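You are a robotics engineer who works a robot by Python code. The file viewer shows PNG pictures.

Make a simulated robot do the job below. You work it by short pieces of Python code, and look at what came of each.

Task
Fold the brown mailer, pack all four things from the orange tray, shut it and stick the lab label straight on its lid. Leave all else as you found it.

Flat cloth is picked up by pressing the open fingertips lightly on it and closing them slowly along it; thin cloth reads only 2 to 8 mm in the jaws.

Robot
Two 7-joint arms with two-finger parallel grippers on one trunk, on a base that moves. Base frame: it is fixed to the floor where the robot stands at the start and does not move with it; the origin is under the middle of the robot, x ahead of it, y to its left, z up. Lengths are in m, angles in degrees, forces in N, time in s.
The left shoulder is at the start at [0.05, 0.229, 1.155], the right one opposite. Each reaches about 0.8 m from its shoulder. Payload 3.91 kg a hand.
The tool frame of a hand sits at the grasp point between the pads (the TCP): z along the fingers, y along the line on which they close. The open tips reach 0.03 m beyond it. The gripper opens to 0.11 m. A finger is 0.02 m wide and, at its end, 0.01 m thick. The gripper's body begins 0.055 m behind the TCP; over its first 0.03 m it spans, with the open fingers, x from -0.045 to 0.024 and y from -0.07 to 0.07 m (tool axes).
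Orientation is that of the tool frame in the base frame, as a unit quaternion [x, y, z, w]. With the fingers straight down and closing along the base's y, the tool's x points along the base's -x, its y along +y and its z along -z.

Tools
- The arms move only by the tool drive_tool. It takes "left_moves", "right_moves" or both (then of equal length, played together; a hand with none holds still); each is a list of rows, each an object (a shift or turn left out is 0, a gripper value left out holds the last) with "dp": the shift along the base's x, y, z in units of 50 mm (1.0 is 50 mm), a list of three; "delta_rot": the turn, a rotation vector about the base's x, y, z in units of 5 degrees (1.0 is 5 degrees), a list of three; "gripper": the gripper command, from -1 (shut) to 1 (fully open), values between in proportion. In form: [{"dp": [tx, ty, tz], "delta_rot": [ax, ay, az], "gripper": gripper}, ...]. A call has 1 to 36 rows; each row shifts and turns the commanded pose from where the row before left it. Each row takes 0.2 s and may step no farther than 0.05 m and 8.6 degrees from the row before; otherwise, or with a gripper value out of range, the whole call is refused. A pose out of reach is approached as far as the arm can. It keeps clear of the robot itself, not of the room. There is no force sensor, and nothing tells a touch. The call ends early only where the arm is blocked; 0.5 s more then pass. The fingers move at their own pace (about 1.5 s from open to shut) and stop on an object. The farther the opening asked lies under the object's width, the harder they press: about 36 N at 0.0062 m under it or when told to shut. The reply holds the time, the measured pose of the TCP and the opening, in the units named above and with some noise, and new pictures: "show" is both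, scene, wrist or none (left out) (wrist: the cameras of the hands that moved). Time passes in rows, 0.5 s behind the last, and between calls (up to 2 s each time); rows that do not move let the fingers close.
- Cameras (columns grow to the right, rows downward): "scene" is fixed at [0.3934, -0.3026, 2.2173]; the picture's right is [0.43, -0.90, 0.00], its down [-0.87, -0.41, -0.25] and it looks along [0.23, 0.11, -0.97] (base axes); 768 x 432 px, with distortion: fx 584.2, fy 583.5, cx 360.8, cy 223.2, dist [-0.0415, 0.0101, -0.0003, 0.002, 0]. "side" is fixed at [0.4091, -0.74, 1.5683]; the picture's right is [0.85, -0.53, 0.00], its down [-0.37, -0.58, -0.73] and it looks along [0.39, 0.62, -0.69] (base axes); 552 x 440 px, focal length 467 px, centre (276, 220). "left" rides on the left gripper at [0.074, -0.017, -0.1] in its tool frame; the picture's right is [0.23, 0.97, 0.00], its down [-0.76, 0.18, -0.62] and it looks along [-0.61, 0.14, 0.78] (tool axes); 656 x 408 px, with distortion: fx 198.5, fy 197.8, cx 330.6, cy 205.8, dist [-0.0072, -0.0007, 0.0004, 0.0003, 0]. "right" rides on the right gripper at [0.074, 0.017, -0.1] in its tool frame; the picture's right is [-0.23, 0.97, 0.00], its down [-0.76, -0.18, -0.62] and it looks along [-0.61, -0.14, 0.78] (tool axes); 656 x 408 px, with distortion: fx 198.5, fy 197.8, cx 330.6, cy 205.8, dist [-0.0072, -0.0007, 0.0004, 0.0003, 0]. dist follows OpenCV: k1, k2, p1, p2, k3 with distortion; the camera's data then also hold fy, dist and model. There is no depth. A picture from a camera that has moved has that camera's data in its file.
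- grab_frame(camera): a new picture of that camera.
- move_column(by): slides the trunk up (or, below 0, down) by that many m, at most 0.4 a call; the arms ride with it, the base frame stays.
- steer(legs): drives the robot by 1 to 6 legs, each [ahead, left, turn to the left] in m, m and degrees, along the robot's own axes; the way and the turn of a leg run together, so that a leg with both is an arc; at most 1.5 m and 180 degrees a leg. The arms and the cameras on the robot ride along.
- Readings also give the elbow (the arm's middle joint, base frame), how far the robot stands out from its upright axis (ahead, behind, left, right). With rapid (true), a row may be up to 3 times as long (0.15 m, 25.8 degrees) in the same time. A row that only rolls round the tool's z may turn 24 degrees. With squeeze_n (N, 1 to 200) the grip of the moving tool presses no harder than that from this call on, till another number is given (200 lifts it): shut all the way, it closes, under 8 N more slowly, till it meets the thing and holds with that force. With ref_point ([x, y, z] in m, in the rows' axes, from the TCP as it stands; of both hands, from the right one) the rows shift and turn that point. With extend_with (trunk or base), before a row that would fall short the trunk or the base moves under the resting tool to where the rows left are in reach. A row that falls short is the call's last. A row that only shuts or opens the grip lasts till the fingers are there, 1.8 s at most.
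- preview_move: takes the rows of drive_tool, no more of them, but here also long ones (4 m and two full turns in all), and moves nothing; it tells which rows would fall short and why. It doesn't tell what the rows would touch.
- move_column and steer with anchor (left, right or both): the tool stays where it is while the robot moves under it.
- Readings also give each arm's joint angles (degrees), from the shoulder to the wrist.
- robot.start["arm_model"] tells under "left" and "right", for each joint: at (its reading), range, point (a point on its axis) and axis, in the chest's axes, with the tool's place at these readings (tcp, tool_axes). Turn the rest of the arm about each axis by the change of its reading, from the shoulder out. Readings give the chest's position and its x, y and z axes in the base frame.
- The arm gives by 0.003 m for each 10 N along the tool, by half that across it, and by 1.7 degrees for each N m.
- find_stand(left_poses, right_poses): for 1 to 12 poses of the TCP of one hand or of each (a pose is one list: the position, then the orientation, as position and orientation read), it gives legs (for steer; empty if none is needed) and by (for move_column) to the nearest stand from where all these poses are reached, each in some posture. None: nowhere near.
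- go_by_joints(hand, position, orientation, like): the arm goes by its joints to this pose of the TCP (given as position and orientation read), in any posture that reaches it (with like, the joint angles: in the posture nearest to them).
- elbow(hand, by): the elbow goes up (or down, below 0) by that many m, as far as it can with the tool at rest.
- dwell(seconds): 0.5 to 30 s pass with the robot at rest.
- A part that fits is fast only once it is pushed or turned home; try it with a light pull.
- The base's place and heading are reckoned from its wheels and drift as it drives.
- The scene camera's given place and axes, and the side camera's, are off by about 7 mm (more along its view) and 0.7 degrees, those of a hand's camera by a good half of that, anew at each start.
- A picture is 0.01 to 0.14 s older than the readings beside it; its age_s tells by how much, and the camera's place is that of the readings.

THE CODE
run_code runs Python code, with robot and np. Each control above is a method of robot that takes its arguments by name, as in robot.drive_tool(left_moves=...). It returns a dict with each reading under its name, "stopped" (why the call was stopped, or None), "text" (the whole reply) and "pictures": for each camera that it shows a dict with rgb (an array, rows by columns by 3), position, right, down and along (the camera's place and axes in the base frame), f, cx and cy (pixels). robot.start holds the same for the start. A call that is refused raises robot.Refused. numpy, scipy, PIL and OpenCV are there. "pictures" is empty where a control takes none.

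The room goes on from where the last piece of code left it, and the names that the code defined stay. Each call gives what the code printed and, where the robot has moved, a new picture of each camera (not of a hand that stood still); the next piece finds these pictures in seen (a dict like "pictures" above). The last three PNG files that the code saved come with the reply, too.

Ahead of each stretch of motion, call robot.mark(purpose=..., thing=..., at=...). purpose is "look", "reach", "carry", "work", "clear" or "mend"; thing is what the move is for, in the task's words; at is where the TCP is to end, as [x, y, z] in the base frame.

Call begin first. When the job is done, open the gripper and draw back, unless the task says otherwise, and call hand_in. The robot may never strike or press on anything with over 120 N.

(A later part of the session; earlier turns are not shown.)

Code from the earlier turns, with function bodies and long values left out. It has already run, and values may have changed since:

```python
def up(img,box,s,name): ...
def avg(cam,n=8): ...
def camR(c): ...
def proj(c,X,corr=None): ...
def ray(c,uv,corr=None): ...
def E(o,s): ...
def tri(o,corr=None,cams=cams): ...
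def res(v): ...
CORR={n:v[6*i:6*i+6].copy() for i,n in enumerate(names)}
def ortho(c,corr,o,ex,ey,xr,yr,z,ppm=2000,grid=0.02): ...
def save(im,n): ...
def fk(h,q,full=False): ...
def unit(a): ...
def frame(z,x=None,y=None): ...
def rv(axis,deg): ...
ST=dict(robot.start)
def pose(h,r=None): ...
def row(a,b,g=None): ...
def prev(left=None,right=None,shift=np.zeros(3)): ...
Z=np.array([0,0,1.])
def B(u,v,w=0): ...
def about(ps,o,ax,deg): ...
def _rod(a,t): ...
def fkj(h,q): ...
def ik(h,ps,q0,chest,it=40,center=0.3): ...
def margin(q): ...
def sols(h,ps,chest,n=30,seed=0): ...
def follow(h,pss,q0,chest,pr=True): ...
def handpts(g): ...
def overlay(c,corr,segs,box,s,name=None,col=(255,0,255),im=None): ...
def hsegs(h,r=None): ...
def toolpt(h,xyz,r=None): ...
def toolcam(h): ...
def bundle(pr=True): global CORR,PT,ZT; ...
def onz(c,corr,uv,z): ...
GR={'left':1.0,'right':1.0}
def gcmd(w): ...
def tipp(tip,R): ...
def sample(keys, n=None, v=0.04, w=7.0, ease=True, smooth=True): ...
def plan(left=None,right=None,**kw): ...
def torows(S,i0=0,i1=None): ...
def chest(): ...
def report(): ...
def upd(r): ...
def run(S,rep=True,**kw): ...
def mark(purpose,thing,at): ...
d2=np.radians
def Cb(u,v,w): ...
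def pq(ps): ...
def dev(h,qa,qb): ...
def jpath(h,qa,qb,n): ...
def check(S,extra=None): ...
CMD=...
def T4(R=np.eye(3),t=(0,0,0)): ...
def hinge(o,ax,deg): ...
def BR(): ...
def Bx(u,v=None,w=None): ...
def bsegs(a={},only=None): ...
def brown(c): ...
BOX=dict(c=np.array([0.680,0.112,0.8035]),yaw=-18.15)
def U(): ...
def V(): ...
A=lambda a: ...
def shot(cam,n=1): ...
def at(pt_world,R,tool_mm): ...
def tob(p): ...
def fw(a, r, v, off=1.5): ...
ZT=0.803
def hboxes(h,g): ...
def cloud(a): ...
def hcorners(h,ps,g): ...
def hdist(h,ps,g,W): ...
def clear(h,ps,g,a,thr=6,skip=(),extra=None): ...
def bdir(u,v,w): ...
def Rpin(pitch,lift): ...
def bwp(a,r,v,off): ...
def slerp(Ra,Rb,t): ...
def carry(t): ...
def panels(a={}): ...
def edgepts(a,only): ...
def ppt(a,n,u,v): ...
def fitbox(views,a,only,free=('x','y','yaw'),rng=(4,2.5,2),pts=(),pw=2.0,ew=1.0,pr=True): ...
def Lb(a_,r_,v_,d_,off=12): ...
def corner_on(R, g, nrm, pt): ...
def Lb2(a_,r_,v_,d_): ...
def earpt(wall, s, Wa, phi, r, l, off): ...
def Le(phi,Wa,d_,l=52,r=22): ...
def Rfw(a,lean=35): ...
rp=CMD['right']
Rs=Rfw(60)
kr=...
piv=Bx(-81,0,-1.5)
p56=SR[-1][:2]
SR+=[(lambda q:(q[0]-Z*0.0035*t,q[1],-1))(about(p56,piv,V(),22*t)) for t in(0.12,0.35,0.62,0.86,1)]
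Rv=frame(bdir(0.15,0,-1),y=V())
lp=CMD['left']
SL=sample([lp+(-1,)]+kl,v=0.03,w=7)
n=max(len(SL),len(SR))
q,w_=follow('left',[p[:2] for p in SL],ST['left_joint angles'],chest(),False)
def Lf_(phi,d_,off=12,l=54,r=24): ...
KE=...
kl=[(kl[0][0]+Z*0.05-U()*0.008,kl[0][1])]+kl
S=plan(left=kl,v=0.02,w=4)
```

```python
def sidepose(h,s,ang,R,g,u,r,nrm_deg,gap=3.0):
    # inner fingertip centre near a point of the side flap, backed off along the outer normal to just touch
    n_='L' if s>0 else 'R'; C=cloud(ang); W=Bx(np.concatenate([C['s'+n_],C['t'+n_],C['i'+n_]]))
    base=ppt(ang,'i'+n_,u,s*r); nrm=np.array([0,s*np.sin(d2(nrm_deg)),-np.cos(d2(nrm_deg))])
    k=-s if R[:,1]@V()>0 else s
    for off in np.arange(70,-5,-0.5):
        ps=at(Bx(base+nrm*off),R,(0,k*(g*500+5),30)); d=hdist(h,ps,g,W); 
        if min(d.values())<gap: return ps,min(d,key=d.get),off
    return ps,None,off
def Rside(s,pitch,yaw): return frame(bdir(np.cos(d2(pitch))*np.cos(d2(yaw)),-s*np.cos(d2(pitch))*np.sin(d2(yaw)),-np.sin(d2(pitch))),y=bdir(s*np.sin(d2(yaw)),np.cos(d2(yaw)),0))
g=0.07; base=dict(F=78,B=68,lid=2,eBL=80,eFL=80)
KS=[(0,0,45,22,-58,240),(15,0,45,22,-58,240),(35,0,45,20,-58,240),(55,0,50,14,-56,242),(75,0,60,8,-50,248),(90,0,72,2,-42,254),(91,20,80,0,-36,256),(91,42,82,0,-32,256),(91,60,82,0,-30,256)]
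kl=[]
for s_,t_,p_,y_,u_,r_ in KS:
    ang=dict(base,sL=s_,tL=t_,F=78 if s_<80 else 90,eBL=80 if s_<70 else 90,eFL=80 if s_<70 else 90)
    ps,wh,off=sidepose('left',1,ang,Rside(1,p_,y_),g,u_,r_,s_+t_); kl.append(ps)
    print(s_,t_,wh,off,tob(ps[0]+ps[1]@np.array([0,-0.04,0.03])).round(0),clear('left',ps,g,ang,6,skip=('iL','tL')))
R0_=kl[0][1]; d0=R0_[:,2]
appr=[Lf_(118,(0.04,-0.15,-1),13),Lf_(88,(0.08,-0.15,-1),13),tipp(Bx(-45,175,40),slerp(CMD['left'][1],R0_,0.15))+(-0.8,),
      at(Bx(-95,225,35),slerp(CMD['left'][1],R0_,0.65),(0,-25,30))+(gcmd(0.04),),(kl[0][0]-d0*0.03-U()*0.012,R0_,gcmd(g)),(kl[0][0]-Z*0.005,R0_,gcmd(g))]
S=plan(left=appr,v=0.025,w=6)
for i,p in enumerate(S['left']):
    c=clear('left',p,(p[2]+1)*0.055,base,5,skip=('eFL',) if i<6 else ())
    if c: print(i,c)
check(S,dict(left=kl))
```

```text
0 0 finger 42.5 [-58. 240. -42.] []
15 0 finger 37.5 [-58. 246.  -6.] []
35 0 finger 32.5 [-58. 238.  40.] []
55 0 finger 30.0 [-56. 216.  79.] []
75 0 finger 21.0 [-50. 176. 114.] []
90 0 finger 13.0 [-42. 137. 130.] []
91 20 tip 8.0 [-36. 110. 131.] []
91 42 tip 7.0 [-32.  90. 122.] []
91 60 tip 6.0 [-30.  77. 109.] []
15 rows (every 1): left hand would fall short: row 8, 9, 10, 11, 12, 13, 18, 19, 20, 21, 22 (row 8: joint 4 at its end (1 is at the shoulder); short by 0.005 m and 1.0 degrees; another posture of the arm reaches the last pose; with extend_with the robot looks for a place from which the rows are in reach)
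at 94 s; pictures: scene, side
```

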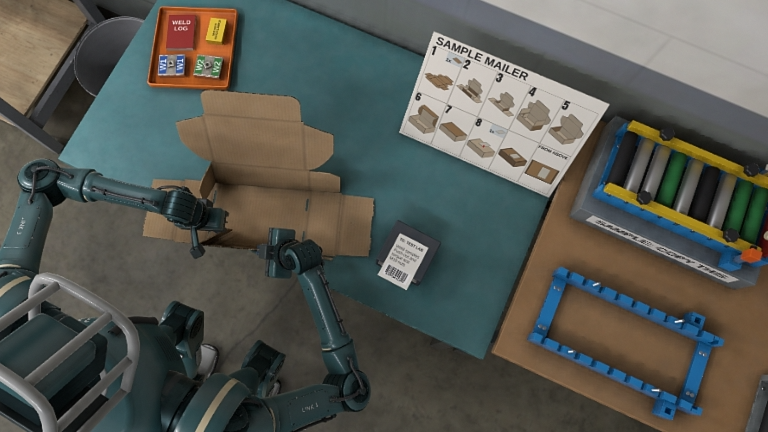

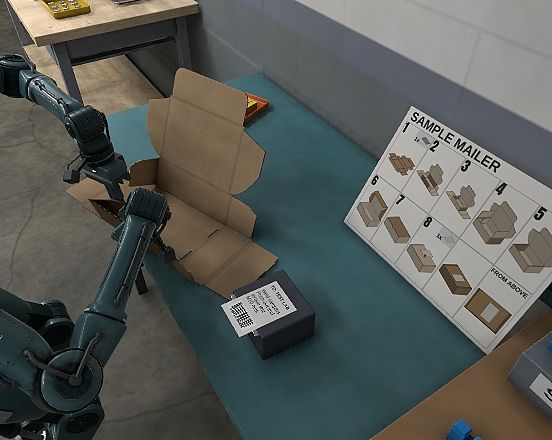

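```python
def wdist(h,ps):
    sh_=chest()+[0.05,0.229 if h=='left' else -0.229,0]; return np.linalg.norm(ps[0]-0.19*ps[1][:,2]-sh_)
KS=[(0,0,42,42,-58,244),(15,0,42,44,-58,244),(35,0,42,48,-54,244),(55,0,46,46,-48,246),(75,0,60,38,-38,252),(90,0,76,20,-30,255),(91,20,83,5,-26,256),(91,42,85,0,-24,256),(91,60,85,0,-22,256)]
def Rside(s,pitch,yaw,spin=None):
    spin=yaw if spin is None else spin
    return frame(bdir(np.cos(d2(pitch))*np.cos(d2(yaw)),-s*np.cos(d2(pitch))*np.sin(d2(yaw)),-np.sin(d2(pitch))),y=bdir(s*np.sin(d2(spin)),np.cos(d2(spin)),0))
kl=[]; gs=[0.0,0.0,0.0,0.01,0.035,0.07,0.07,0.07,0.07]; sp=[42,42,40,32,18,4,0,0,0]
for (s_,t_,p_,y_,u_,r_),g,sp_ in zip(KS,gs,sp):
    ang=dict(base,sL=s_,tL=t_,F=78 if s_<80 else 90,eBL=80 if s_<70 else 90,eFL=80 if s_<70 else 90)
    ps,wh,off=sidepose('left',1,ang,Rside(1,p_,y_,sp_),g,u_,r_,s_+t_); kl.append(ps+(gcmd(g),))
    print(s_,t_,wh,off,tob(ps[0]+ps[1]@np.array([0,-g/2-0.005,0.03])).round(0),round(wdist('left',ps),3),clear('left',ps,g,ang,6,skip=('iL','tL')))
R0_=kl[0][1]; d0=R0_[:,2]; R1_=CMD['left'][1]
appr=[Lf_(118,(0.04,-0.15,-1),13),Lf_(88,(0.08,-0.15,-1),13),tipp(Bx(-45,180,36),slerp(R1_,R0_,0.15)),
      tipp(Bx(-88,255,22),slerp(R1_,R0_,0.65)),tipp(Bx(-100,285,-8),R0_),(kl[0][0]-Z*0.008-d0*0.02,R0_),(kl[0][0]-Z*0.004,R0_)]
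S=plan(left=appr,v=0.025,w=6)
for i,p in enumerate(S['left']):
    c=clear('left',p,(p[2]+1)*0.055,base,7,skip=('eFL',) if i<6 else ())
    print(i,round(wdist('left',p),3),c)
check(S,dict(left=[k[:2] for k in kl]))
```

```text
0 0 finger 55.5 [-58. 244. -55.] 0.298 []
15 0 finger 39.5 [-58. 250.  -7.] 0.259 []
35 0 finger 27.5 [-54. 238.  46.] 0.226 []
55 0 finger 18.5 [-48. 209.  89.] 0.209 []
75 0 finger 14.5 [-38. 171. 120.] 0.241 []
90 0 finger 11.5 [-30. 136. 131.] 0.306 []
91 20 tip 8.0 [-26. 110. 131.] 0.35 []
91 42 tip 6.5 [-24.  90. 122.] 0.373 []
91 60 tip 5.5 [-22.  77. 108.] 0.383 []
0 0.389 []
1 0.381 []
2 0.361 []
3 0.338 []
4 0.314 []
5 0.29 []
6 0.264 []
7 0.239 []
8 0.22 []
9 0.209 []
10 0.205 []
11 0.21 []
12 0.223 []
13 0.236 []
14 0.255 []
15 0.279 []
16 0.295 []
17 0.302 ['finger/iL 6']
18 rows (every 1): left hand would fall short: row 9, 10, 11, 12, 13, 14, 15, 22, 23, 24, 25 (row 9: joint 4 at its end (1 is at the shoulder); short by 0.009 m and 3.0 degrees; another posture of the arm reaches the last pose; with extend_with the robot looks for a place from which the rows are in reach)
at 94 s; pictures: scene, side
```

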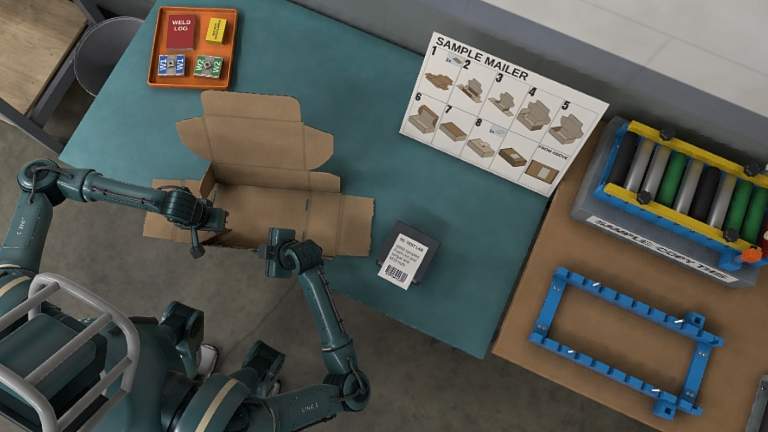

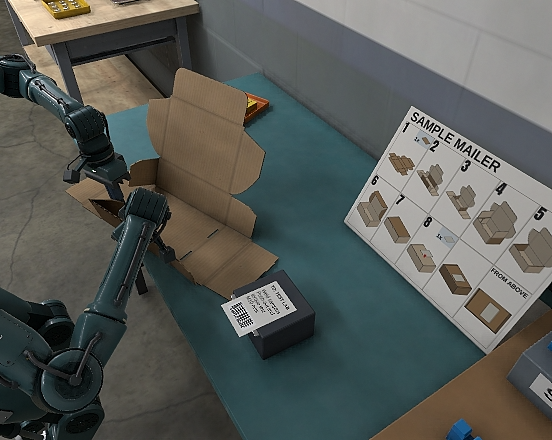

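```python
def Rroll(s,lean,fwd=0.12):   # fingers down, leaning outward by lean about the box's u; camera toward the robot
    return frame(bdir(fwd,-s*np.sin(d2(lean)),-np.cos(d2(lean))),x=-U())
KS=[(0,0,62,-50,254,0),(15,0,62,-50,254,0),(35,0,55,-48,254,0),(55,0,42,-44,254,0.0),(75,0,26,-36,255,0.03),(90,0,12,-30,256,0.06),(91,20,3,-26,256,0.07),(91,42,0,-24,256,0.07),(91,60,0,-22,256,0.07)]
kl=[]
for (s_,t_,ln,u_,r_,g) in KS:
    ang=dict(base,sL=s_,tL=t_,F=78 if s_<80 else 90,eBL=80 if s_<70 else 90,eFL=80 if s_<70 else 90)
    ps,wh,off=sidepose('left',1,ang,Rroll(1,ln,0.1),g,u_,r_,s_+t_); kl.append(ps+(gcmd(g),))
    print(s_,t_,wh,off,tob(ps[0]+ps[1]@np.array([0,-g/2-0.005,0.03])).round(0),round(wdist('left',ps),3),clear('left',ps,g,ang,6,skip=('iL','tL')))
R0_=kl[0][1]; d0=R0_[:,2]; R1_=CMD['left'][1]
appr=[Lf_(118,(0.04,-0.15,-1),13),Lf_(88,(0.08,-0.2,-1),13),tipp(Bx(-40,185,36),slerp(R1_,R0_,0.3)),
      tipp(Bx(-45,270,26),slerp(R1_,R0_,0.75)),tipp(Bx(-50,308,0),R0_),(kl[0][0]-Z*0.012-d0*0.03,R0_),(kl[0][0]-Z*0.005,R0_)]
S=plan(left=appr,v=0.025,w=6)
for i,p in enumerate(S['left']):
    c=clear('left',p,(p[2]+1)*0.055,base,7,skip=('eFL',) if i<6 else ())
    if c or wdist('left',p)<0.24: print(i,round(wdist('left',p),3),c)
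ok=check(S,dict(left=[k[:2] for k in kl]))
if ok:
    mark('reach','left side flap of the brown mailer',appr[-1][0]); run(S)
    Df=shot('side'); Sf=shot('scene'); Lf=shot('left')
    overlay(Lf,CORR['left'],bsegs(base),(100,0,560,280),2.5,'a.png'); overlay(Sf,CORR['scene'],bsegs(base),(120,120,330,280),5,'b.png')
```

```text
0 0 finger 30.5 [-50. 254. -30.] 0.384 []
15 0 finger 20.0 [-50. 255.  14.] 0.352 []
35 0 finger 13.0 [-48. 238.  64.] 0.303 []
55 0 finger 10.5 [-44. 207. 100.] 0.271 []
75 0 finger 8.5 [-36. 166. 124.] 0.283 []
90 0 finger 8.5 [-30. 133. 132.] 0.316 []
91 20 tip 7.5 [-26. 110. 131.] 0.349 []
91 42 tip 6.5 [-24.  90. 122.] 0.371 []
91 60 tip 5.5 [-22.  77. 108.] 0.381 []
16 rows (every 1): every row is in reach
left [0.4704 0.3321 0.7774] err mm [ 0.7 -0.2  0.3] deg [ 0.1 -0.3 -0.3] w 0.0001 [-24.8, 46.8, -4.1, 108.7, 105.1, -45.4, 4.5]
right [0.5387 0.0112 0.871 ] err mm [-1.9 -1.1  3. ] deg [ 0.3 -0.  -0.1] w 0.0026 [32.1, 35.9, -40.3, 109.1, 76.0, -81.7, -65.7]
t 98.1 chest [0.1351, 0.0997, 1.1543] stopped None
at 98 s; pictures: scene, left, side, a.png, b.png
```

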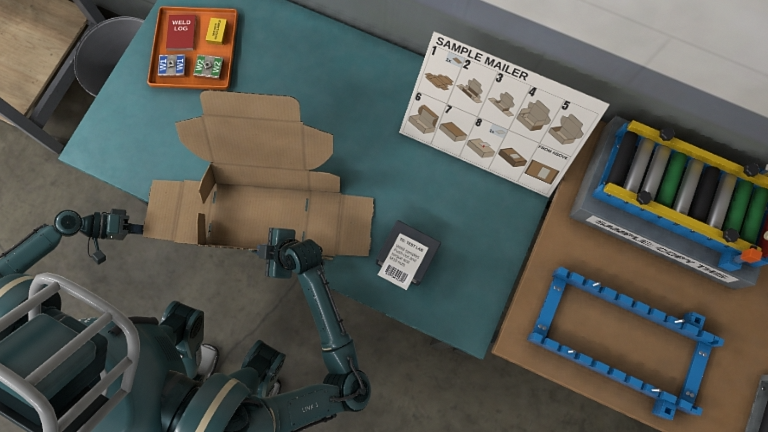

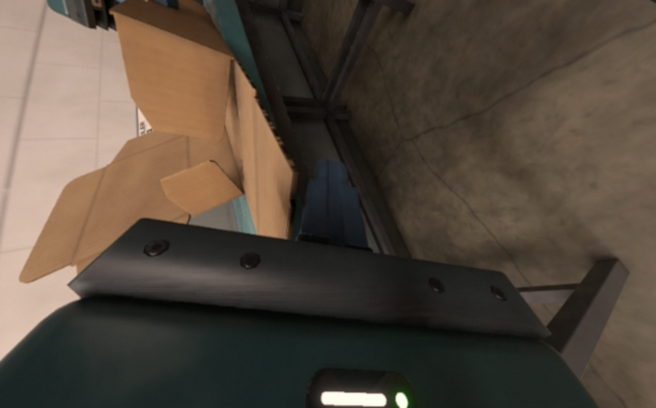

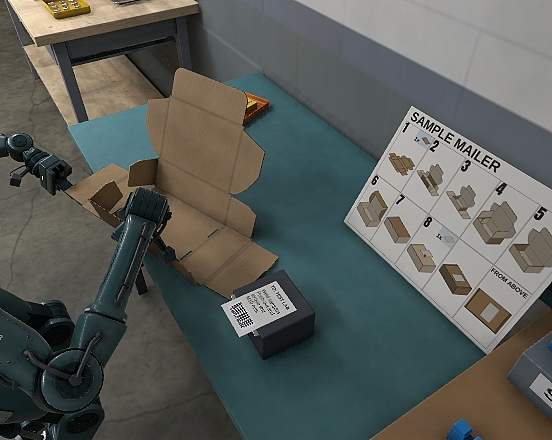

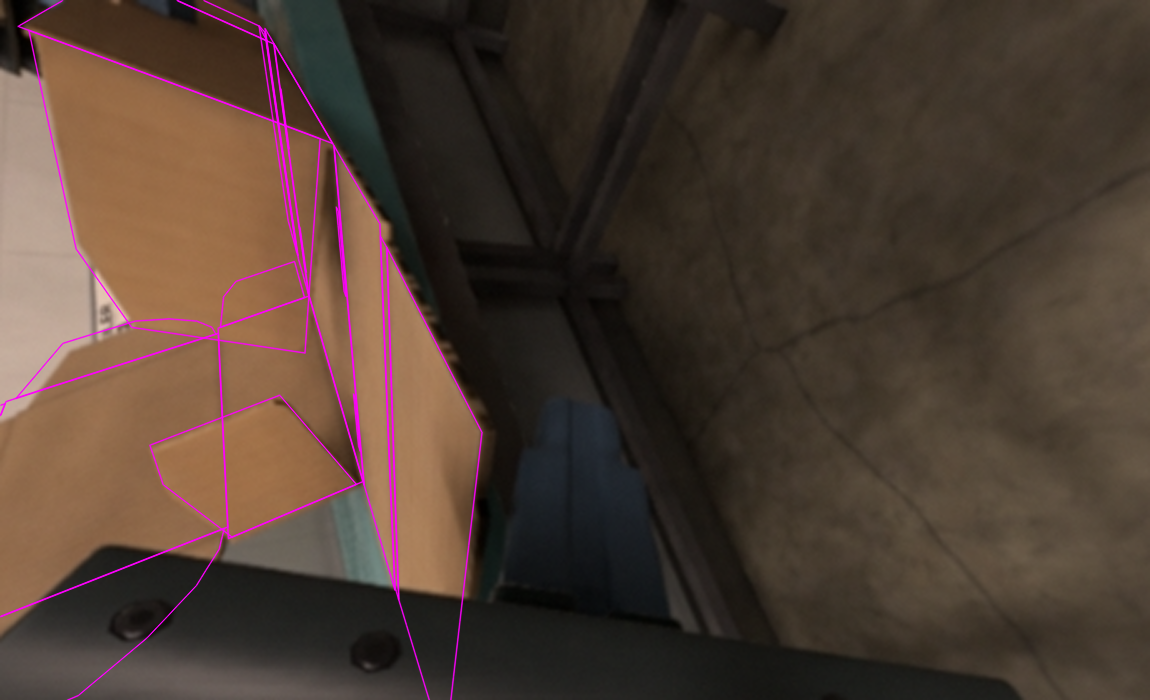

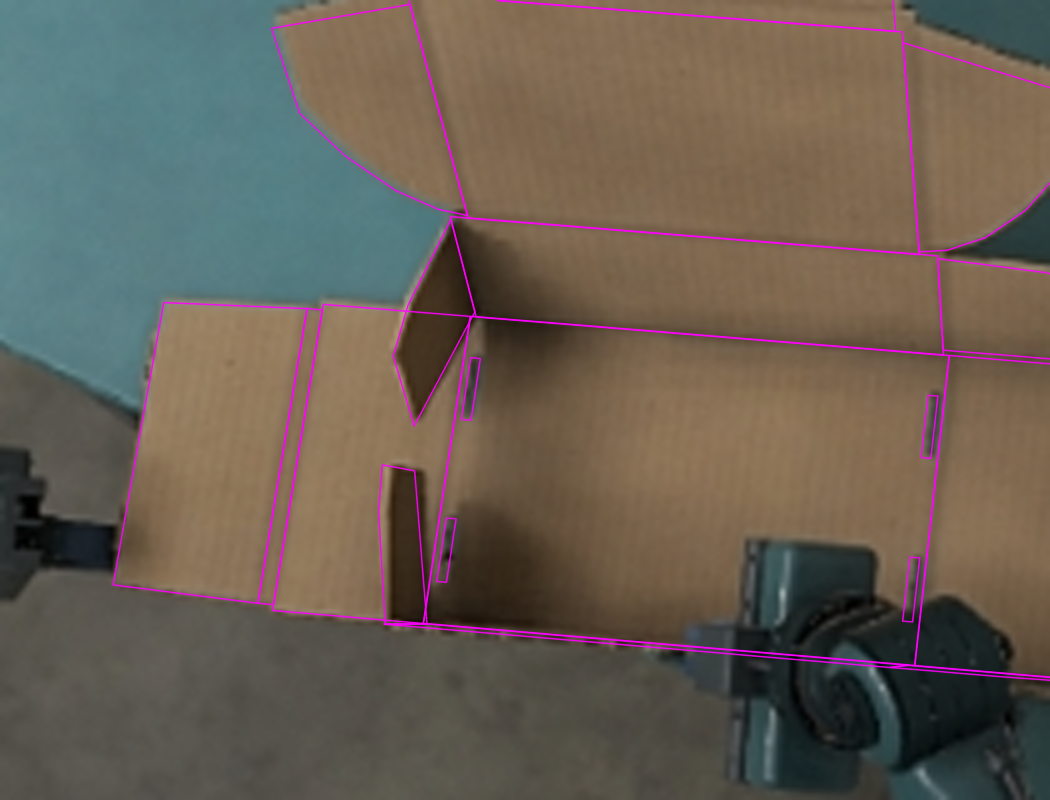

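```python
S=plan(left=kl[1:6],v=0.016,w=4); n=len(S['left'])
rp=CMD['right']; piv=Bx(-81,0,-1.5-3.5)
S['right']=[(lambda q:(q[0]-Z*0.0015*min(1,(i+1)/2),q[1],-1))(about(rp,piv,V(),12.5*np.clip((i-(n-6))/5,0,1))) for i in range(n)]
if check(S):
    mark('work','fold up the left side wall of the brown mailer',kl[5][0]); run(S)
    Df=shot('side'); Sf=shot('scene'); Lf=shot('left'); Rf=shot('right')
    a=dict(F=90,B=68,lid=2,eBL=90,eFL=90,sL=90)
    overlay(Rf,CORR['right'],bsegs(a),(100,60,460,280),3.5,'a.png'); overlay(Df,CORR['side'],bsegs(a),(60,60,300,310),4,'b.png')
```

```text
20 rows (every 1): every row is in reach
left [0.5241 0.237  0.9573] err mm [-2.   1.   0.4] deg [ 0.   0.1 -0.4] w 0.0598 [52.2, 40.3, -49.4, 125.6, 67.3, -104.6, 89.4]
right [0.5545 0.0167 0.8723] err mm [-0.7 -0.9  4.2] deg [ 0.3 -0.2 -0.2] w 0.0026 [39.5, 30.2, -43.1, 98.1, 80.8, -91.4, -61.6]
t 102.5 chest [0.1352, 0.101, 1.1568] stopped None
at 102 s; pictures: scene, right, left, side, a.png, b.png
```

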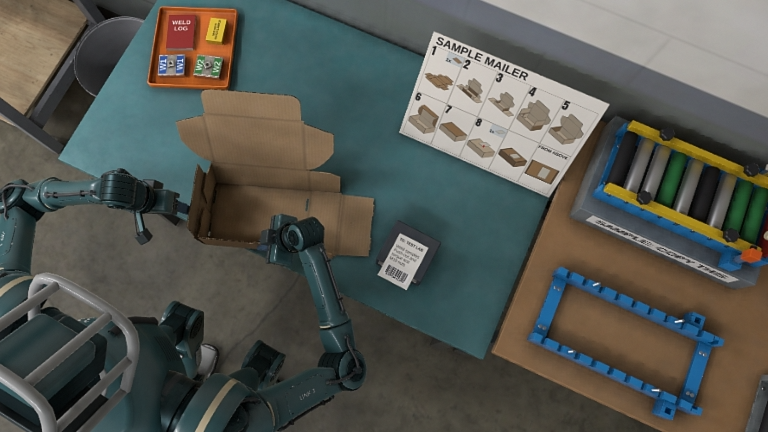

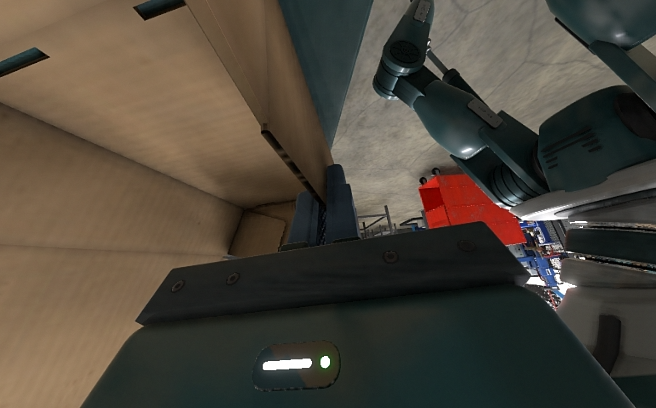

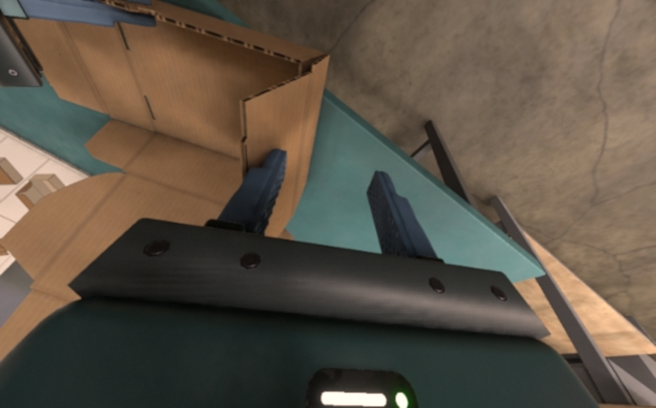

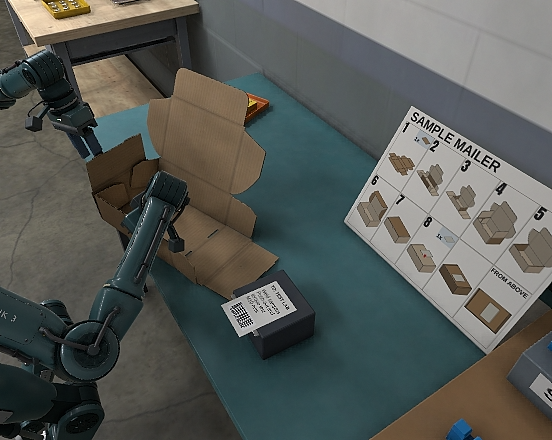

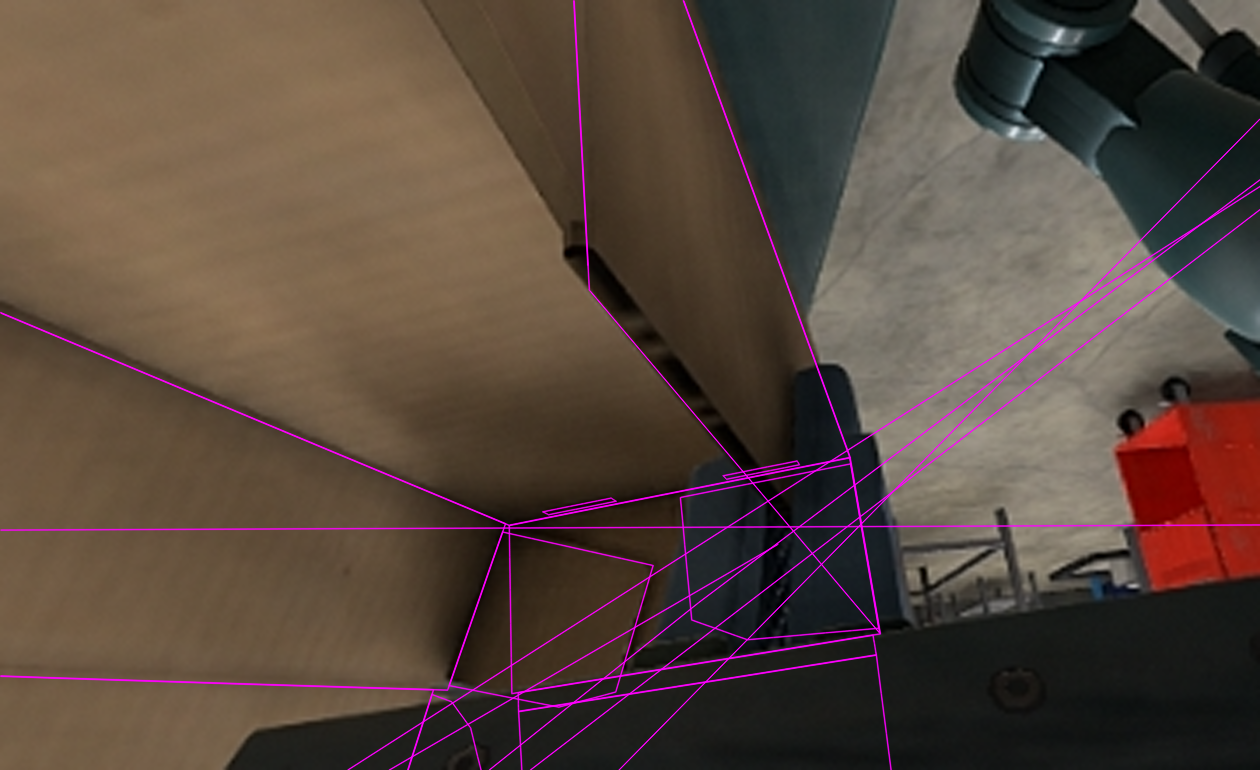

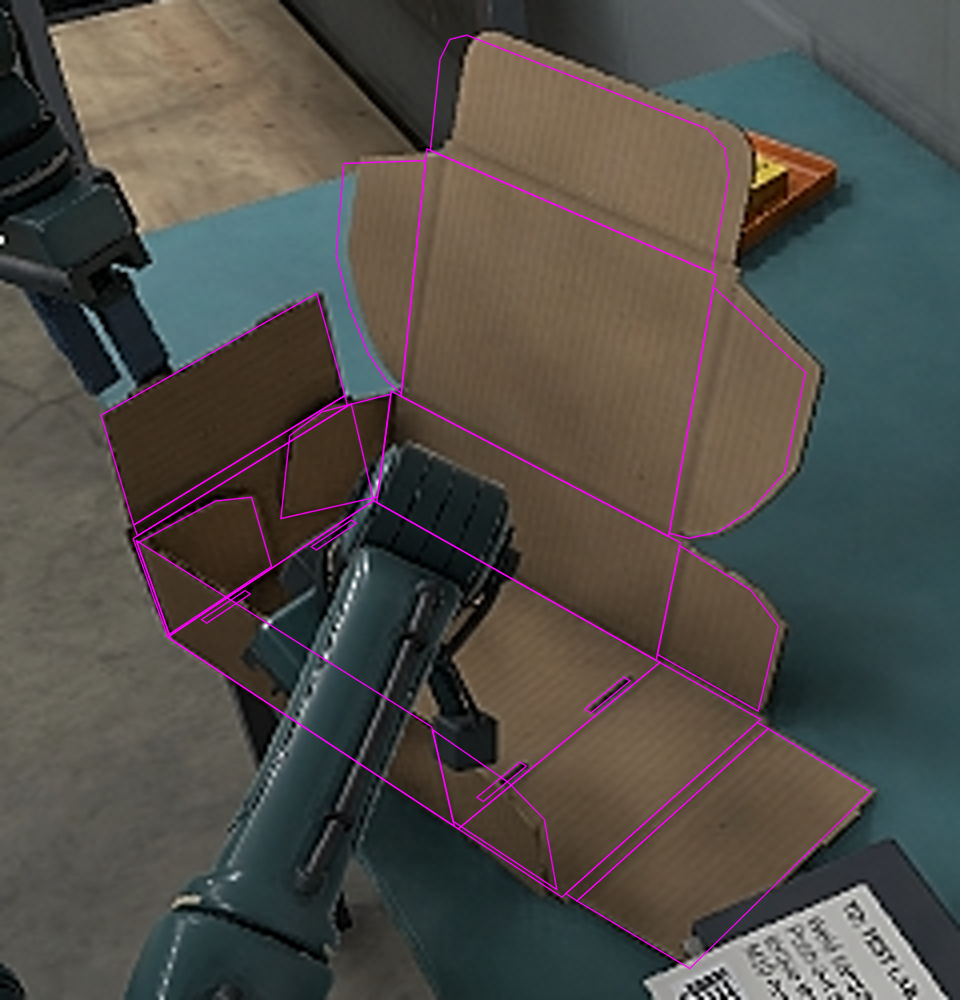

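```python
S=plan(left=kl[6:9],v=0.009,w=3)
if check(S):
    mark('work','fold the left inner wall over the ears',kl[8][0]); run(S)
    Df=shot('side'); Sf=shot('scene'); Lf=shot('left'); Rf=shot('right')
    a=dict(F=90,B=67,lid=1,eBL=105,eFL=90,sL=91,tL=60)
    overlay(Lf,CORR['left'],bsegs(a,['base','F','B','sL','tL','iL','eFL']),(100,0,560,280),2.5,'a.png'); overlay(Df,CORR['side'],bsegs(a,['sL','tL','iL']),(70,110,200,250),7,'b.png')
```

```text
10 rows (every 1): every row is in reach
left [0.5513 0.1859 0.9425] err mm [-1.3 -0.5  1.2] deg [-0.3 -0.1 -0.7] w 0.0694 [73.8, 30.0, -75.7, 110.9, 73.2, -101.1, 96.8]
right [0.556  0.0173 0.8718] err mm [ 0.8 -0.3  3.7] deg [ 0.2 -0.2 -0.6] w 0.0026 [39.5, 30.2, -43.0, 98.2, 80.8, -91.4, -61.2]
t 104.9 chest [0.1354, 0.1014, 1.1555] stopped None
at 105 s; pictures: scene, left, side, a.png, b.png
```

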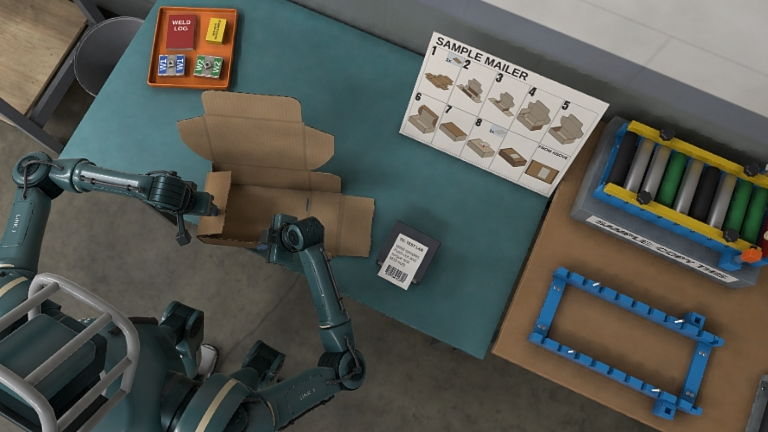

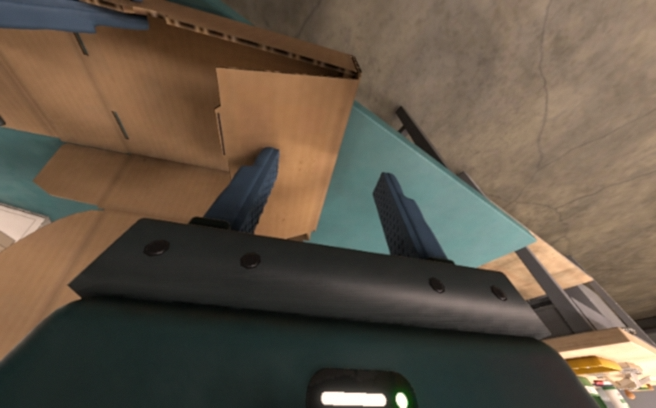

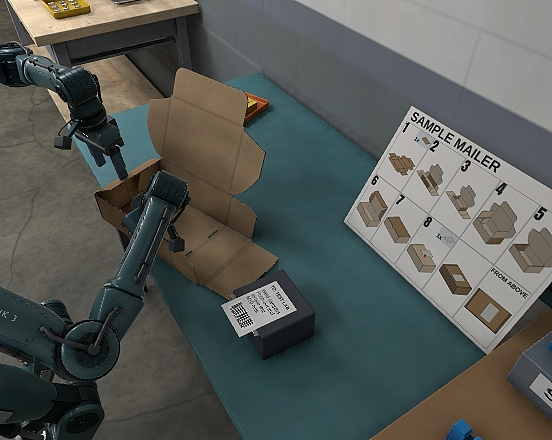

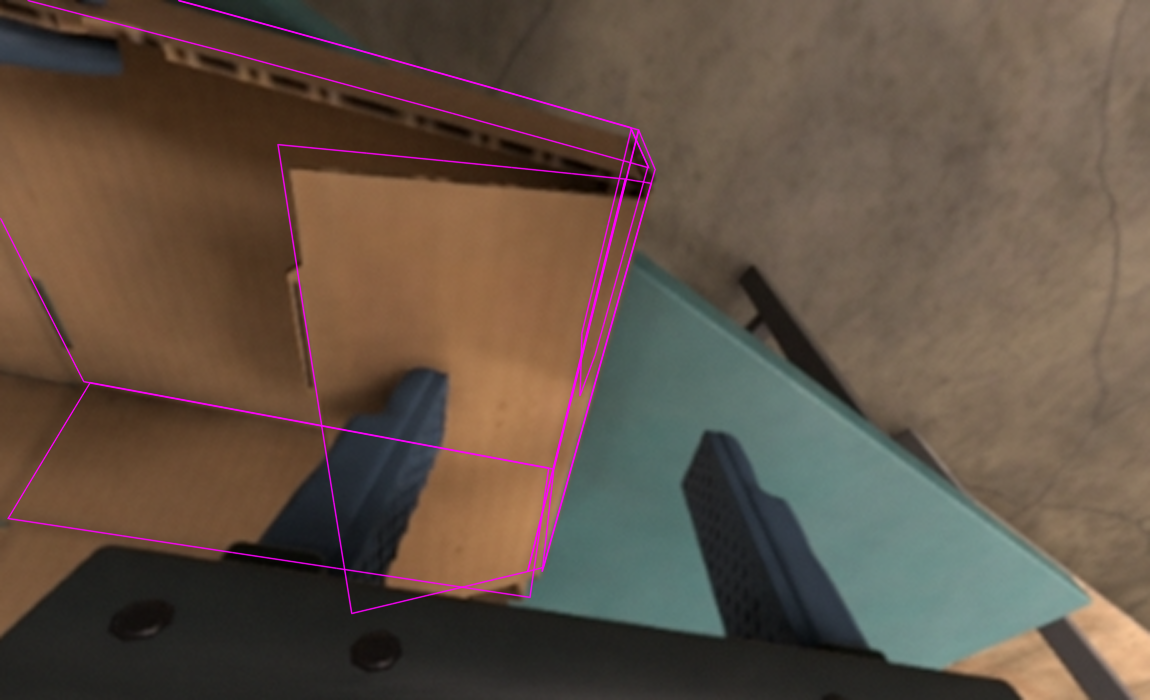

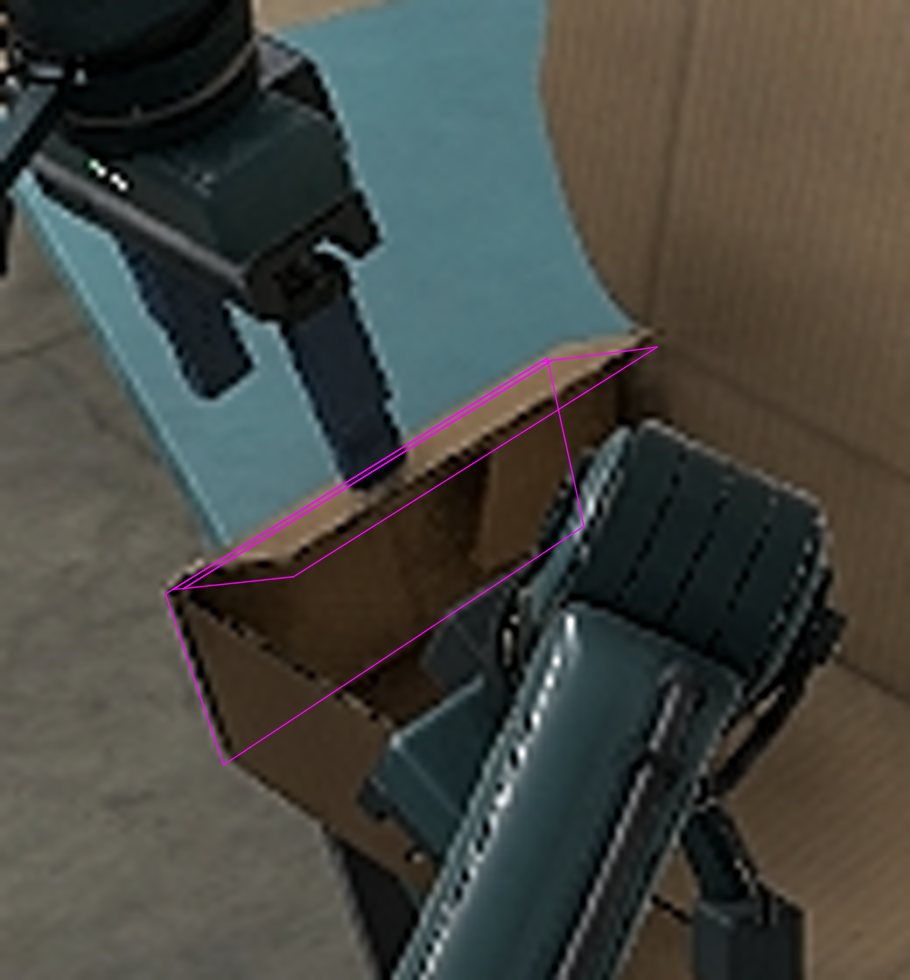

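```python
BOX.update(c=np.array([0.6175,0.0855,ZT]),yaw=19.3)
ang=dict(F=90,B=67,lid=1,eBL=105,eFL=90,sL=91,tL=69)
l69,wh,off=sidepose('left',1,ang,Rroll(1,0,0.1),0.07,-22,256,160); print(wh,off,((l69[0]-CMD['left'][0])*1000).round(1))
c_old=BOX['c'].copy(); c_new=np.array([0.620,0.110,ZT]); dy=-39.3
def xf(ps,t): R=rv(Z,dy*t); return (c_old+(c_new-c_old)*min(1,t*1.4)+R@(ps[0]-c_old),R@ps[1])
lp=CMD['left']; rp=CMD['right']; n=14
T=np.cumsum([.35,.75]+[1]*(n-4)+[.75,.35]); T/=T[-1]
S=dict(left=[],right=[])
for i in range(3):
    f=(i+1)/3; S['left'].append((lp[0]+(l69[0]-lp[0])*f,l69[1],GR['left'])); S['right'].append((rp[0]+Z*0.004*max(0,f-0.4)/0.6,rp[1],-1))
for t in T:
    S['left'].append(xf(l69,t)+(GR['left'],)); S['right'].append(xf((rp[0]+Z*0.004,rp[1]),t)+(-1,))
if check(S):
    mark('carry','brown mailer',S['right'][-1][0]); run(S)
    BOX.update(c=c_new.copy(),yaw=19.3+dy)
    Df=shot('side'); Sf=shot('scene'); Lf=shot('left'); Rf=shot('right')
    overlay(Lf,CORR['left'],bsegs(ang,['base','F','B','sL','tL','iL','slotR1','slotR-1']),(0,0,460,280),2.5,'a.png'); overlay(Df,CORR['side'],bsegs(ang),(70,60,330,330),3.5,'b.png')
```

```text
tip 5.0 [ 4.  -2.8 -8. ]
17 rows (every 1): every row is in reach
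left [0.634  0.2245 0.9358] err mm [-1.1  0.1  2.5] deg [-0.1  0.3 -0.3] w 0.0696 [75.8, 32.8, -76.1, 94.7, 75.2, -92.5, 39.3]
right [0.5282 0.0961 0.8732] err mm [-0.5 -0.8  1.1] deg [-0.  -0.4 -0.3] w 0.0026 [30.0, 23.3, -46.9, 116.7, 48.2, -81.5, -9.9]
t 108.5 chest [0.1357, 0.1012, 1.1556] stopped None
at 109 s; pictures: scene, right, left, side, a.png, b.png
```

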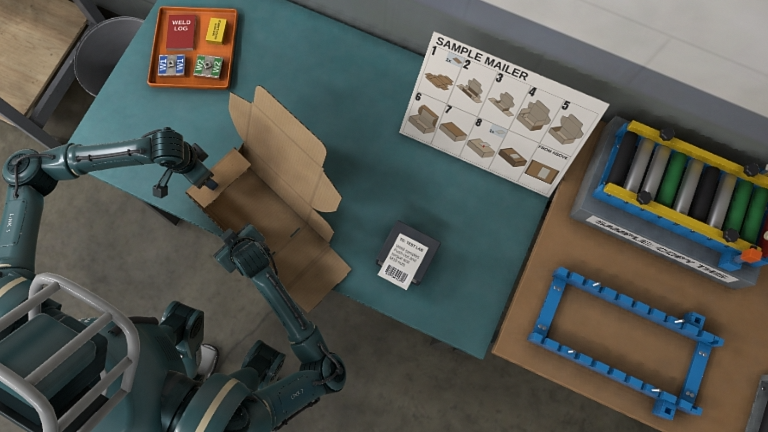

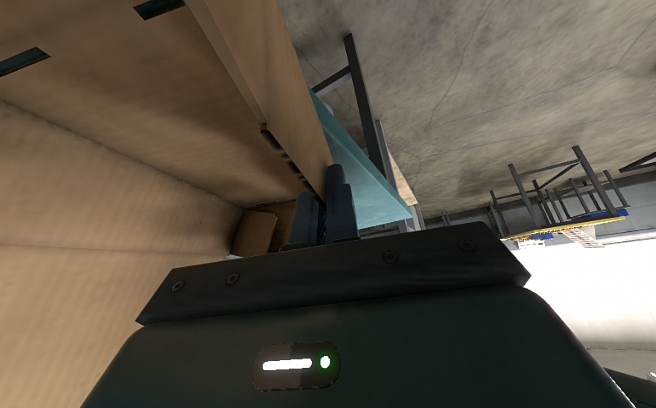

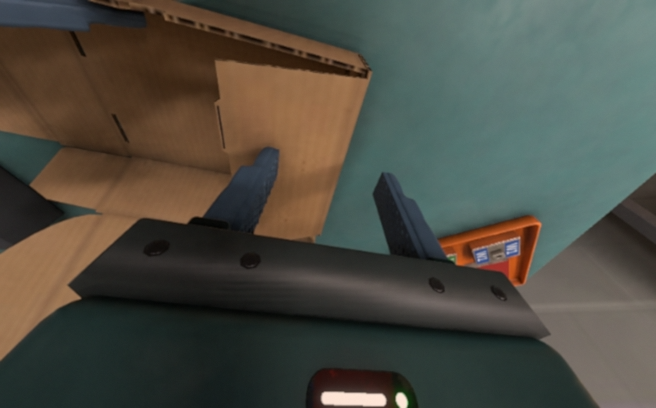

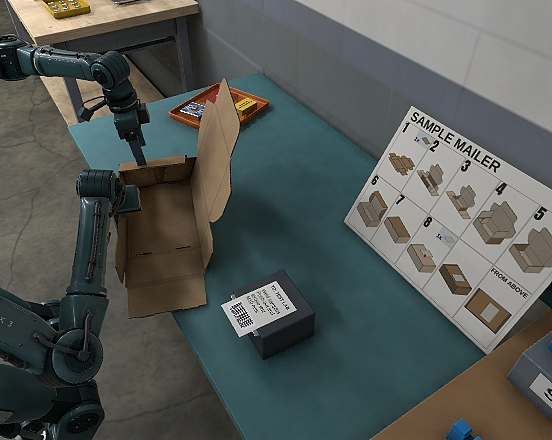

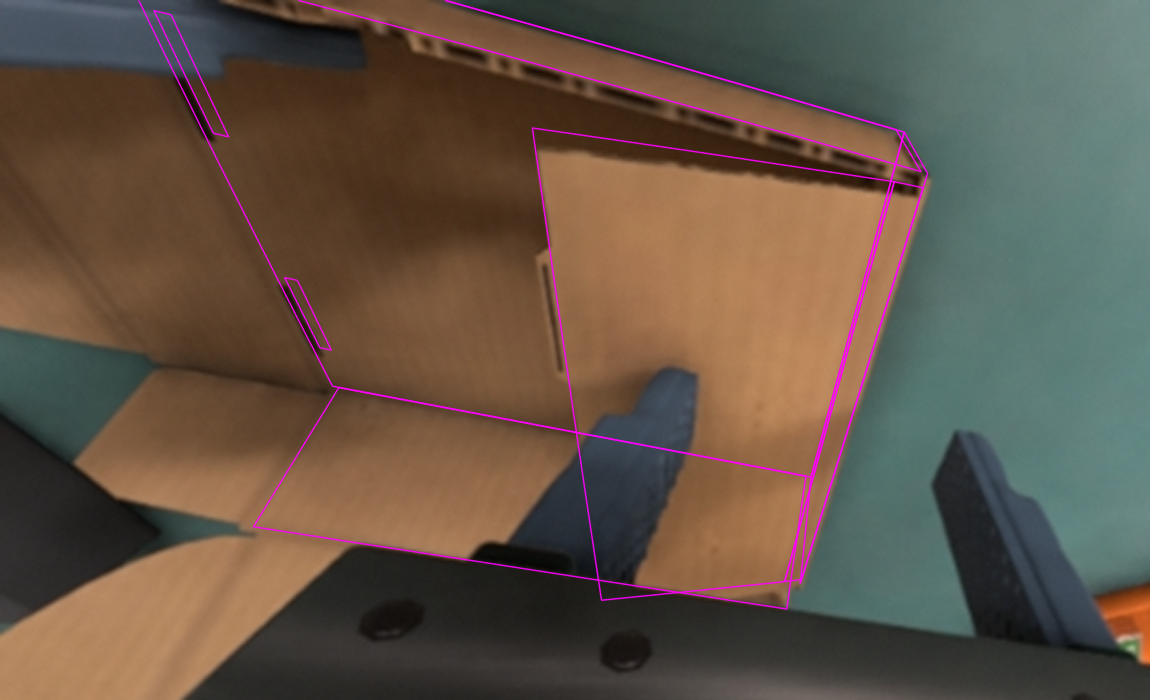

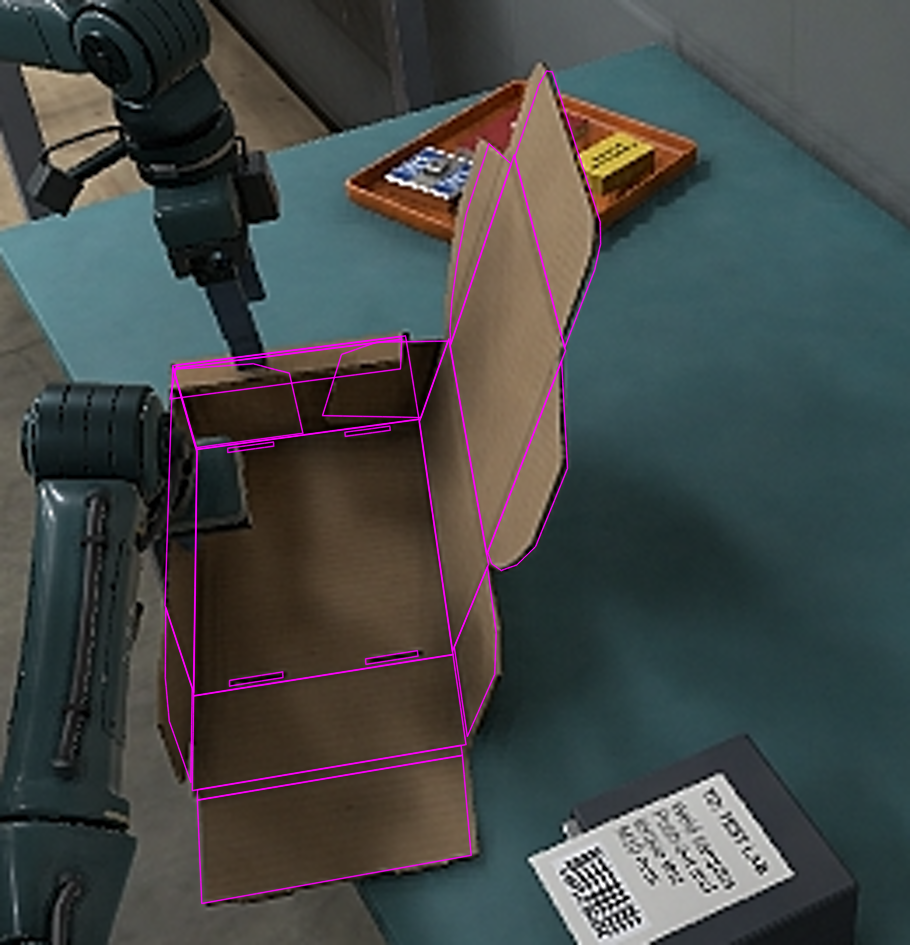

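```python
BOX.update(c=np.array([0.6205,0.1090,ZT]),yaw=-19.9)
def Rlid(Bang,lean=58):
    rad=np.array([np.cos(d2(Bang)),0,np.sin(d2(Bang))]); z=-rad*np.cos(d2(lean))+np.array([0,1,0])*np.sin(d2(lean))
    return frame(bdir(*z),x=-V()-BR()@rad)
lidpin=tipp(bwp(67.5,168,-140,0),Rlid(67.5)); dl=lidpin[1][:,2]; rp=CMD['right']
kr=[(rp[0]+Z*0.001,rp[1],gcmd(0.03),1),(rp[0]-rp[1][:,2]*0.03+Z*0.02,rp[1],gcmd(0.045)),tipp(Bx(-55,-130,135),slerp(rp[1],lidpin[1],0.3))+(gcmd(0.06),),tipp(Bx(70,-208,180),slerp(rp[1],lidpin[1],0.8)),
    (lidpin[0]-dl*0.072,lidpin[1]),(lidpin[0]-dl*0.03,lidpin[1],gcmd(0.05)),lidpin+(gcmd(0.04),)]
S=plan(right=kr,v=0.035,w=6)
for i,p in enumerate(S['right']):
    c=clear('right',p,(p[2]+1)*0.055,dict(ang,F=86,eFR=-9),7)
    if c: print(i,c)
if check(S):
    mark('reach','right lid flap of the brown mailer',lidpin[0]); run(S)
    Df=shot('side'); Sf=shot('scene'); Lf=shot('left'); Rf=shot('right')
    overlay(Lf,CORR['left'],bsegs(ang,['base','F','B','sL','tL','iL','slotR1','slotR-1']),(0,0,460,280),2.5,'a.png'); up(Df['rgb'],(105,140,215,215),10,'b.png')
```

```text
0 ['tip/F 0', 'finger/F -1']
1 ['tip/F 6', 'finger/F 5']
18 rows (every 1): every row is in reach
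left [0.6341 0.224  0.9357] err mm [-1.  -0.4  2.4] deg [-0.4  0.2 -0.1] w 0.07 [75.5, 32.9, -76.1, 94.7, 75.0, -92.2, 39.6]
right [ 0.7053 -0.0982  0.9721] err mm [-1.2 -0.1  0.7] deg [-0.2  0.1  0.1] w 0.0395 [47.3, 29.2, -19.1, 68.1, 94.4, -90.0, -42.2]
t 112.7 chest [0.1361, 0.1005, 1.156] stopped None
at 113 s; pictures: scene, right, side, a.png, b.png
```

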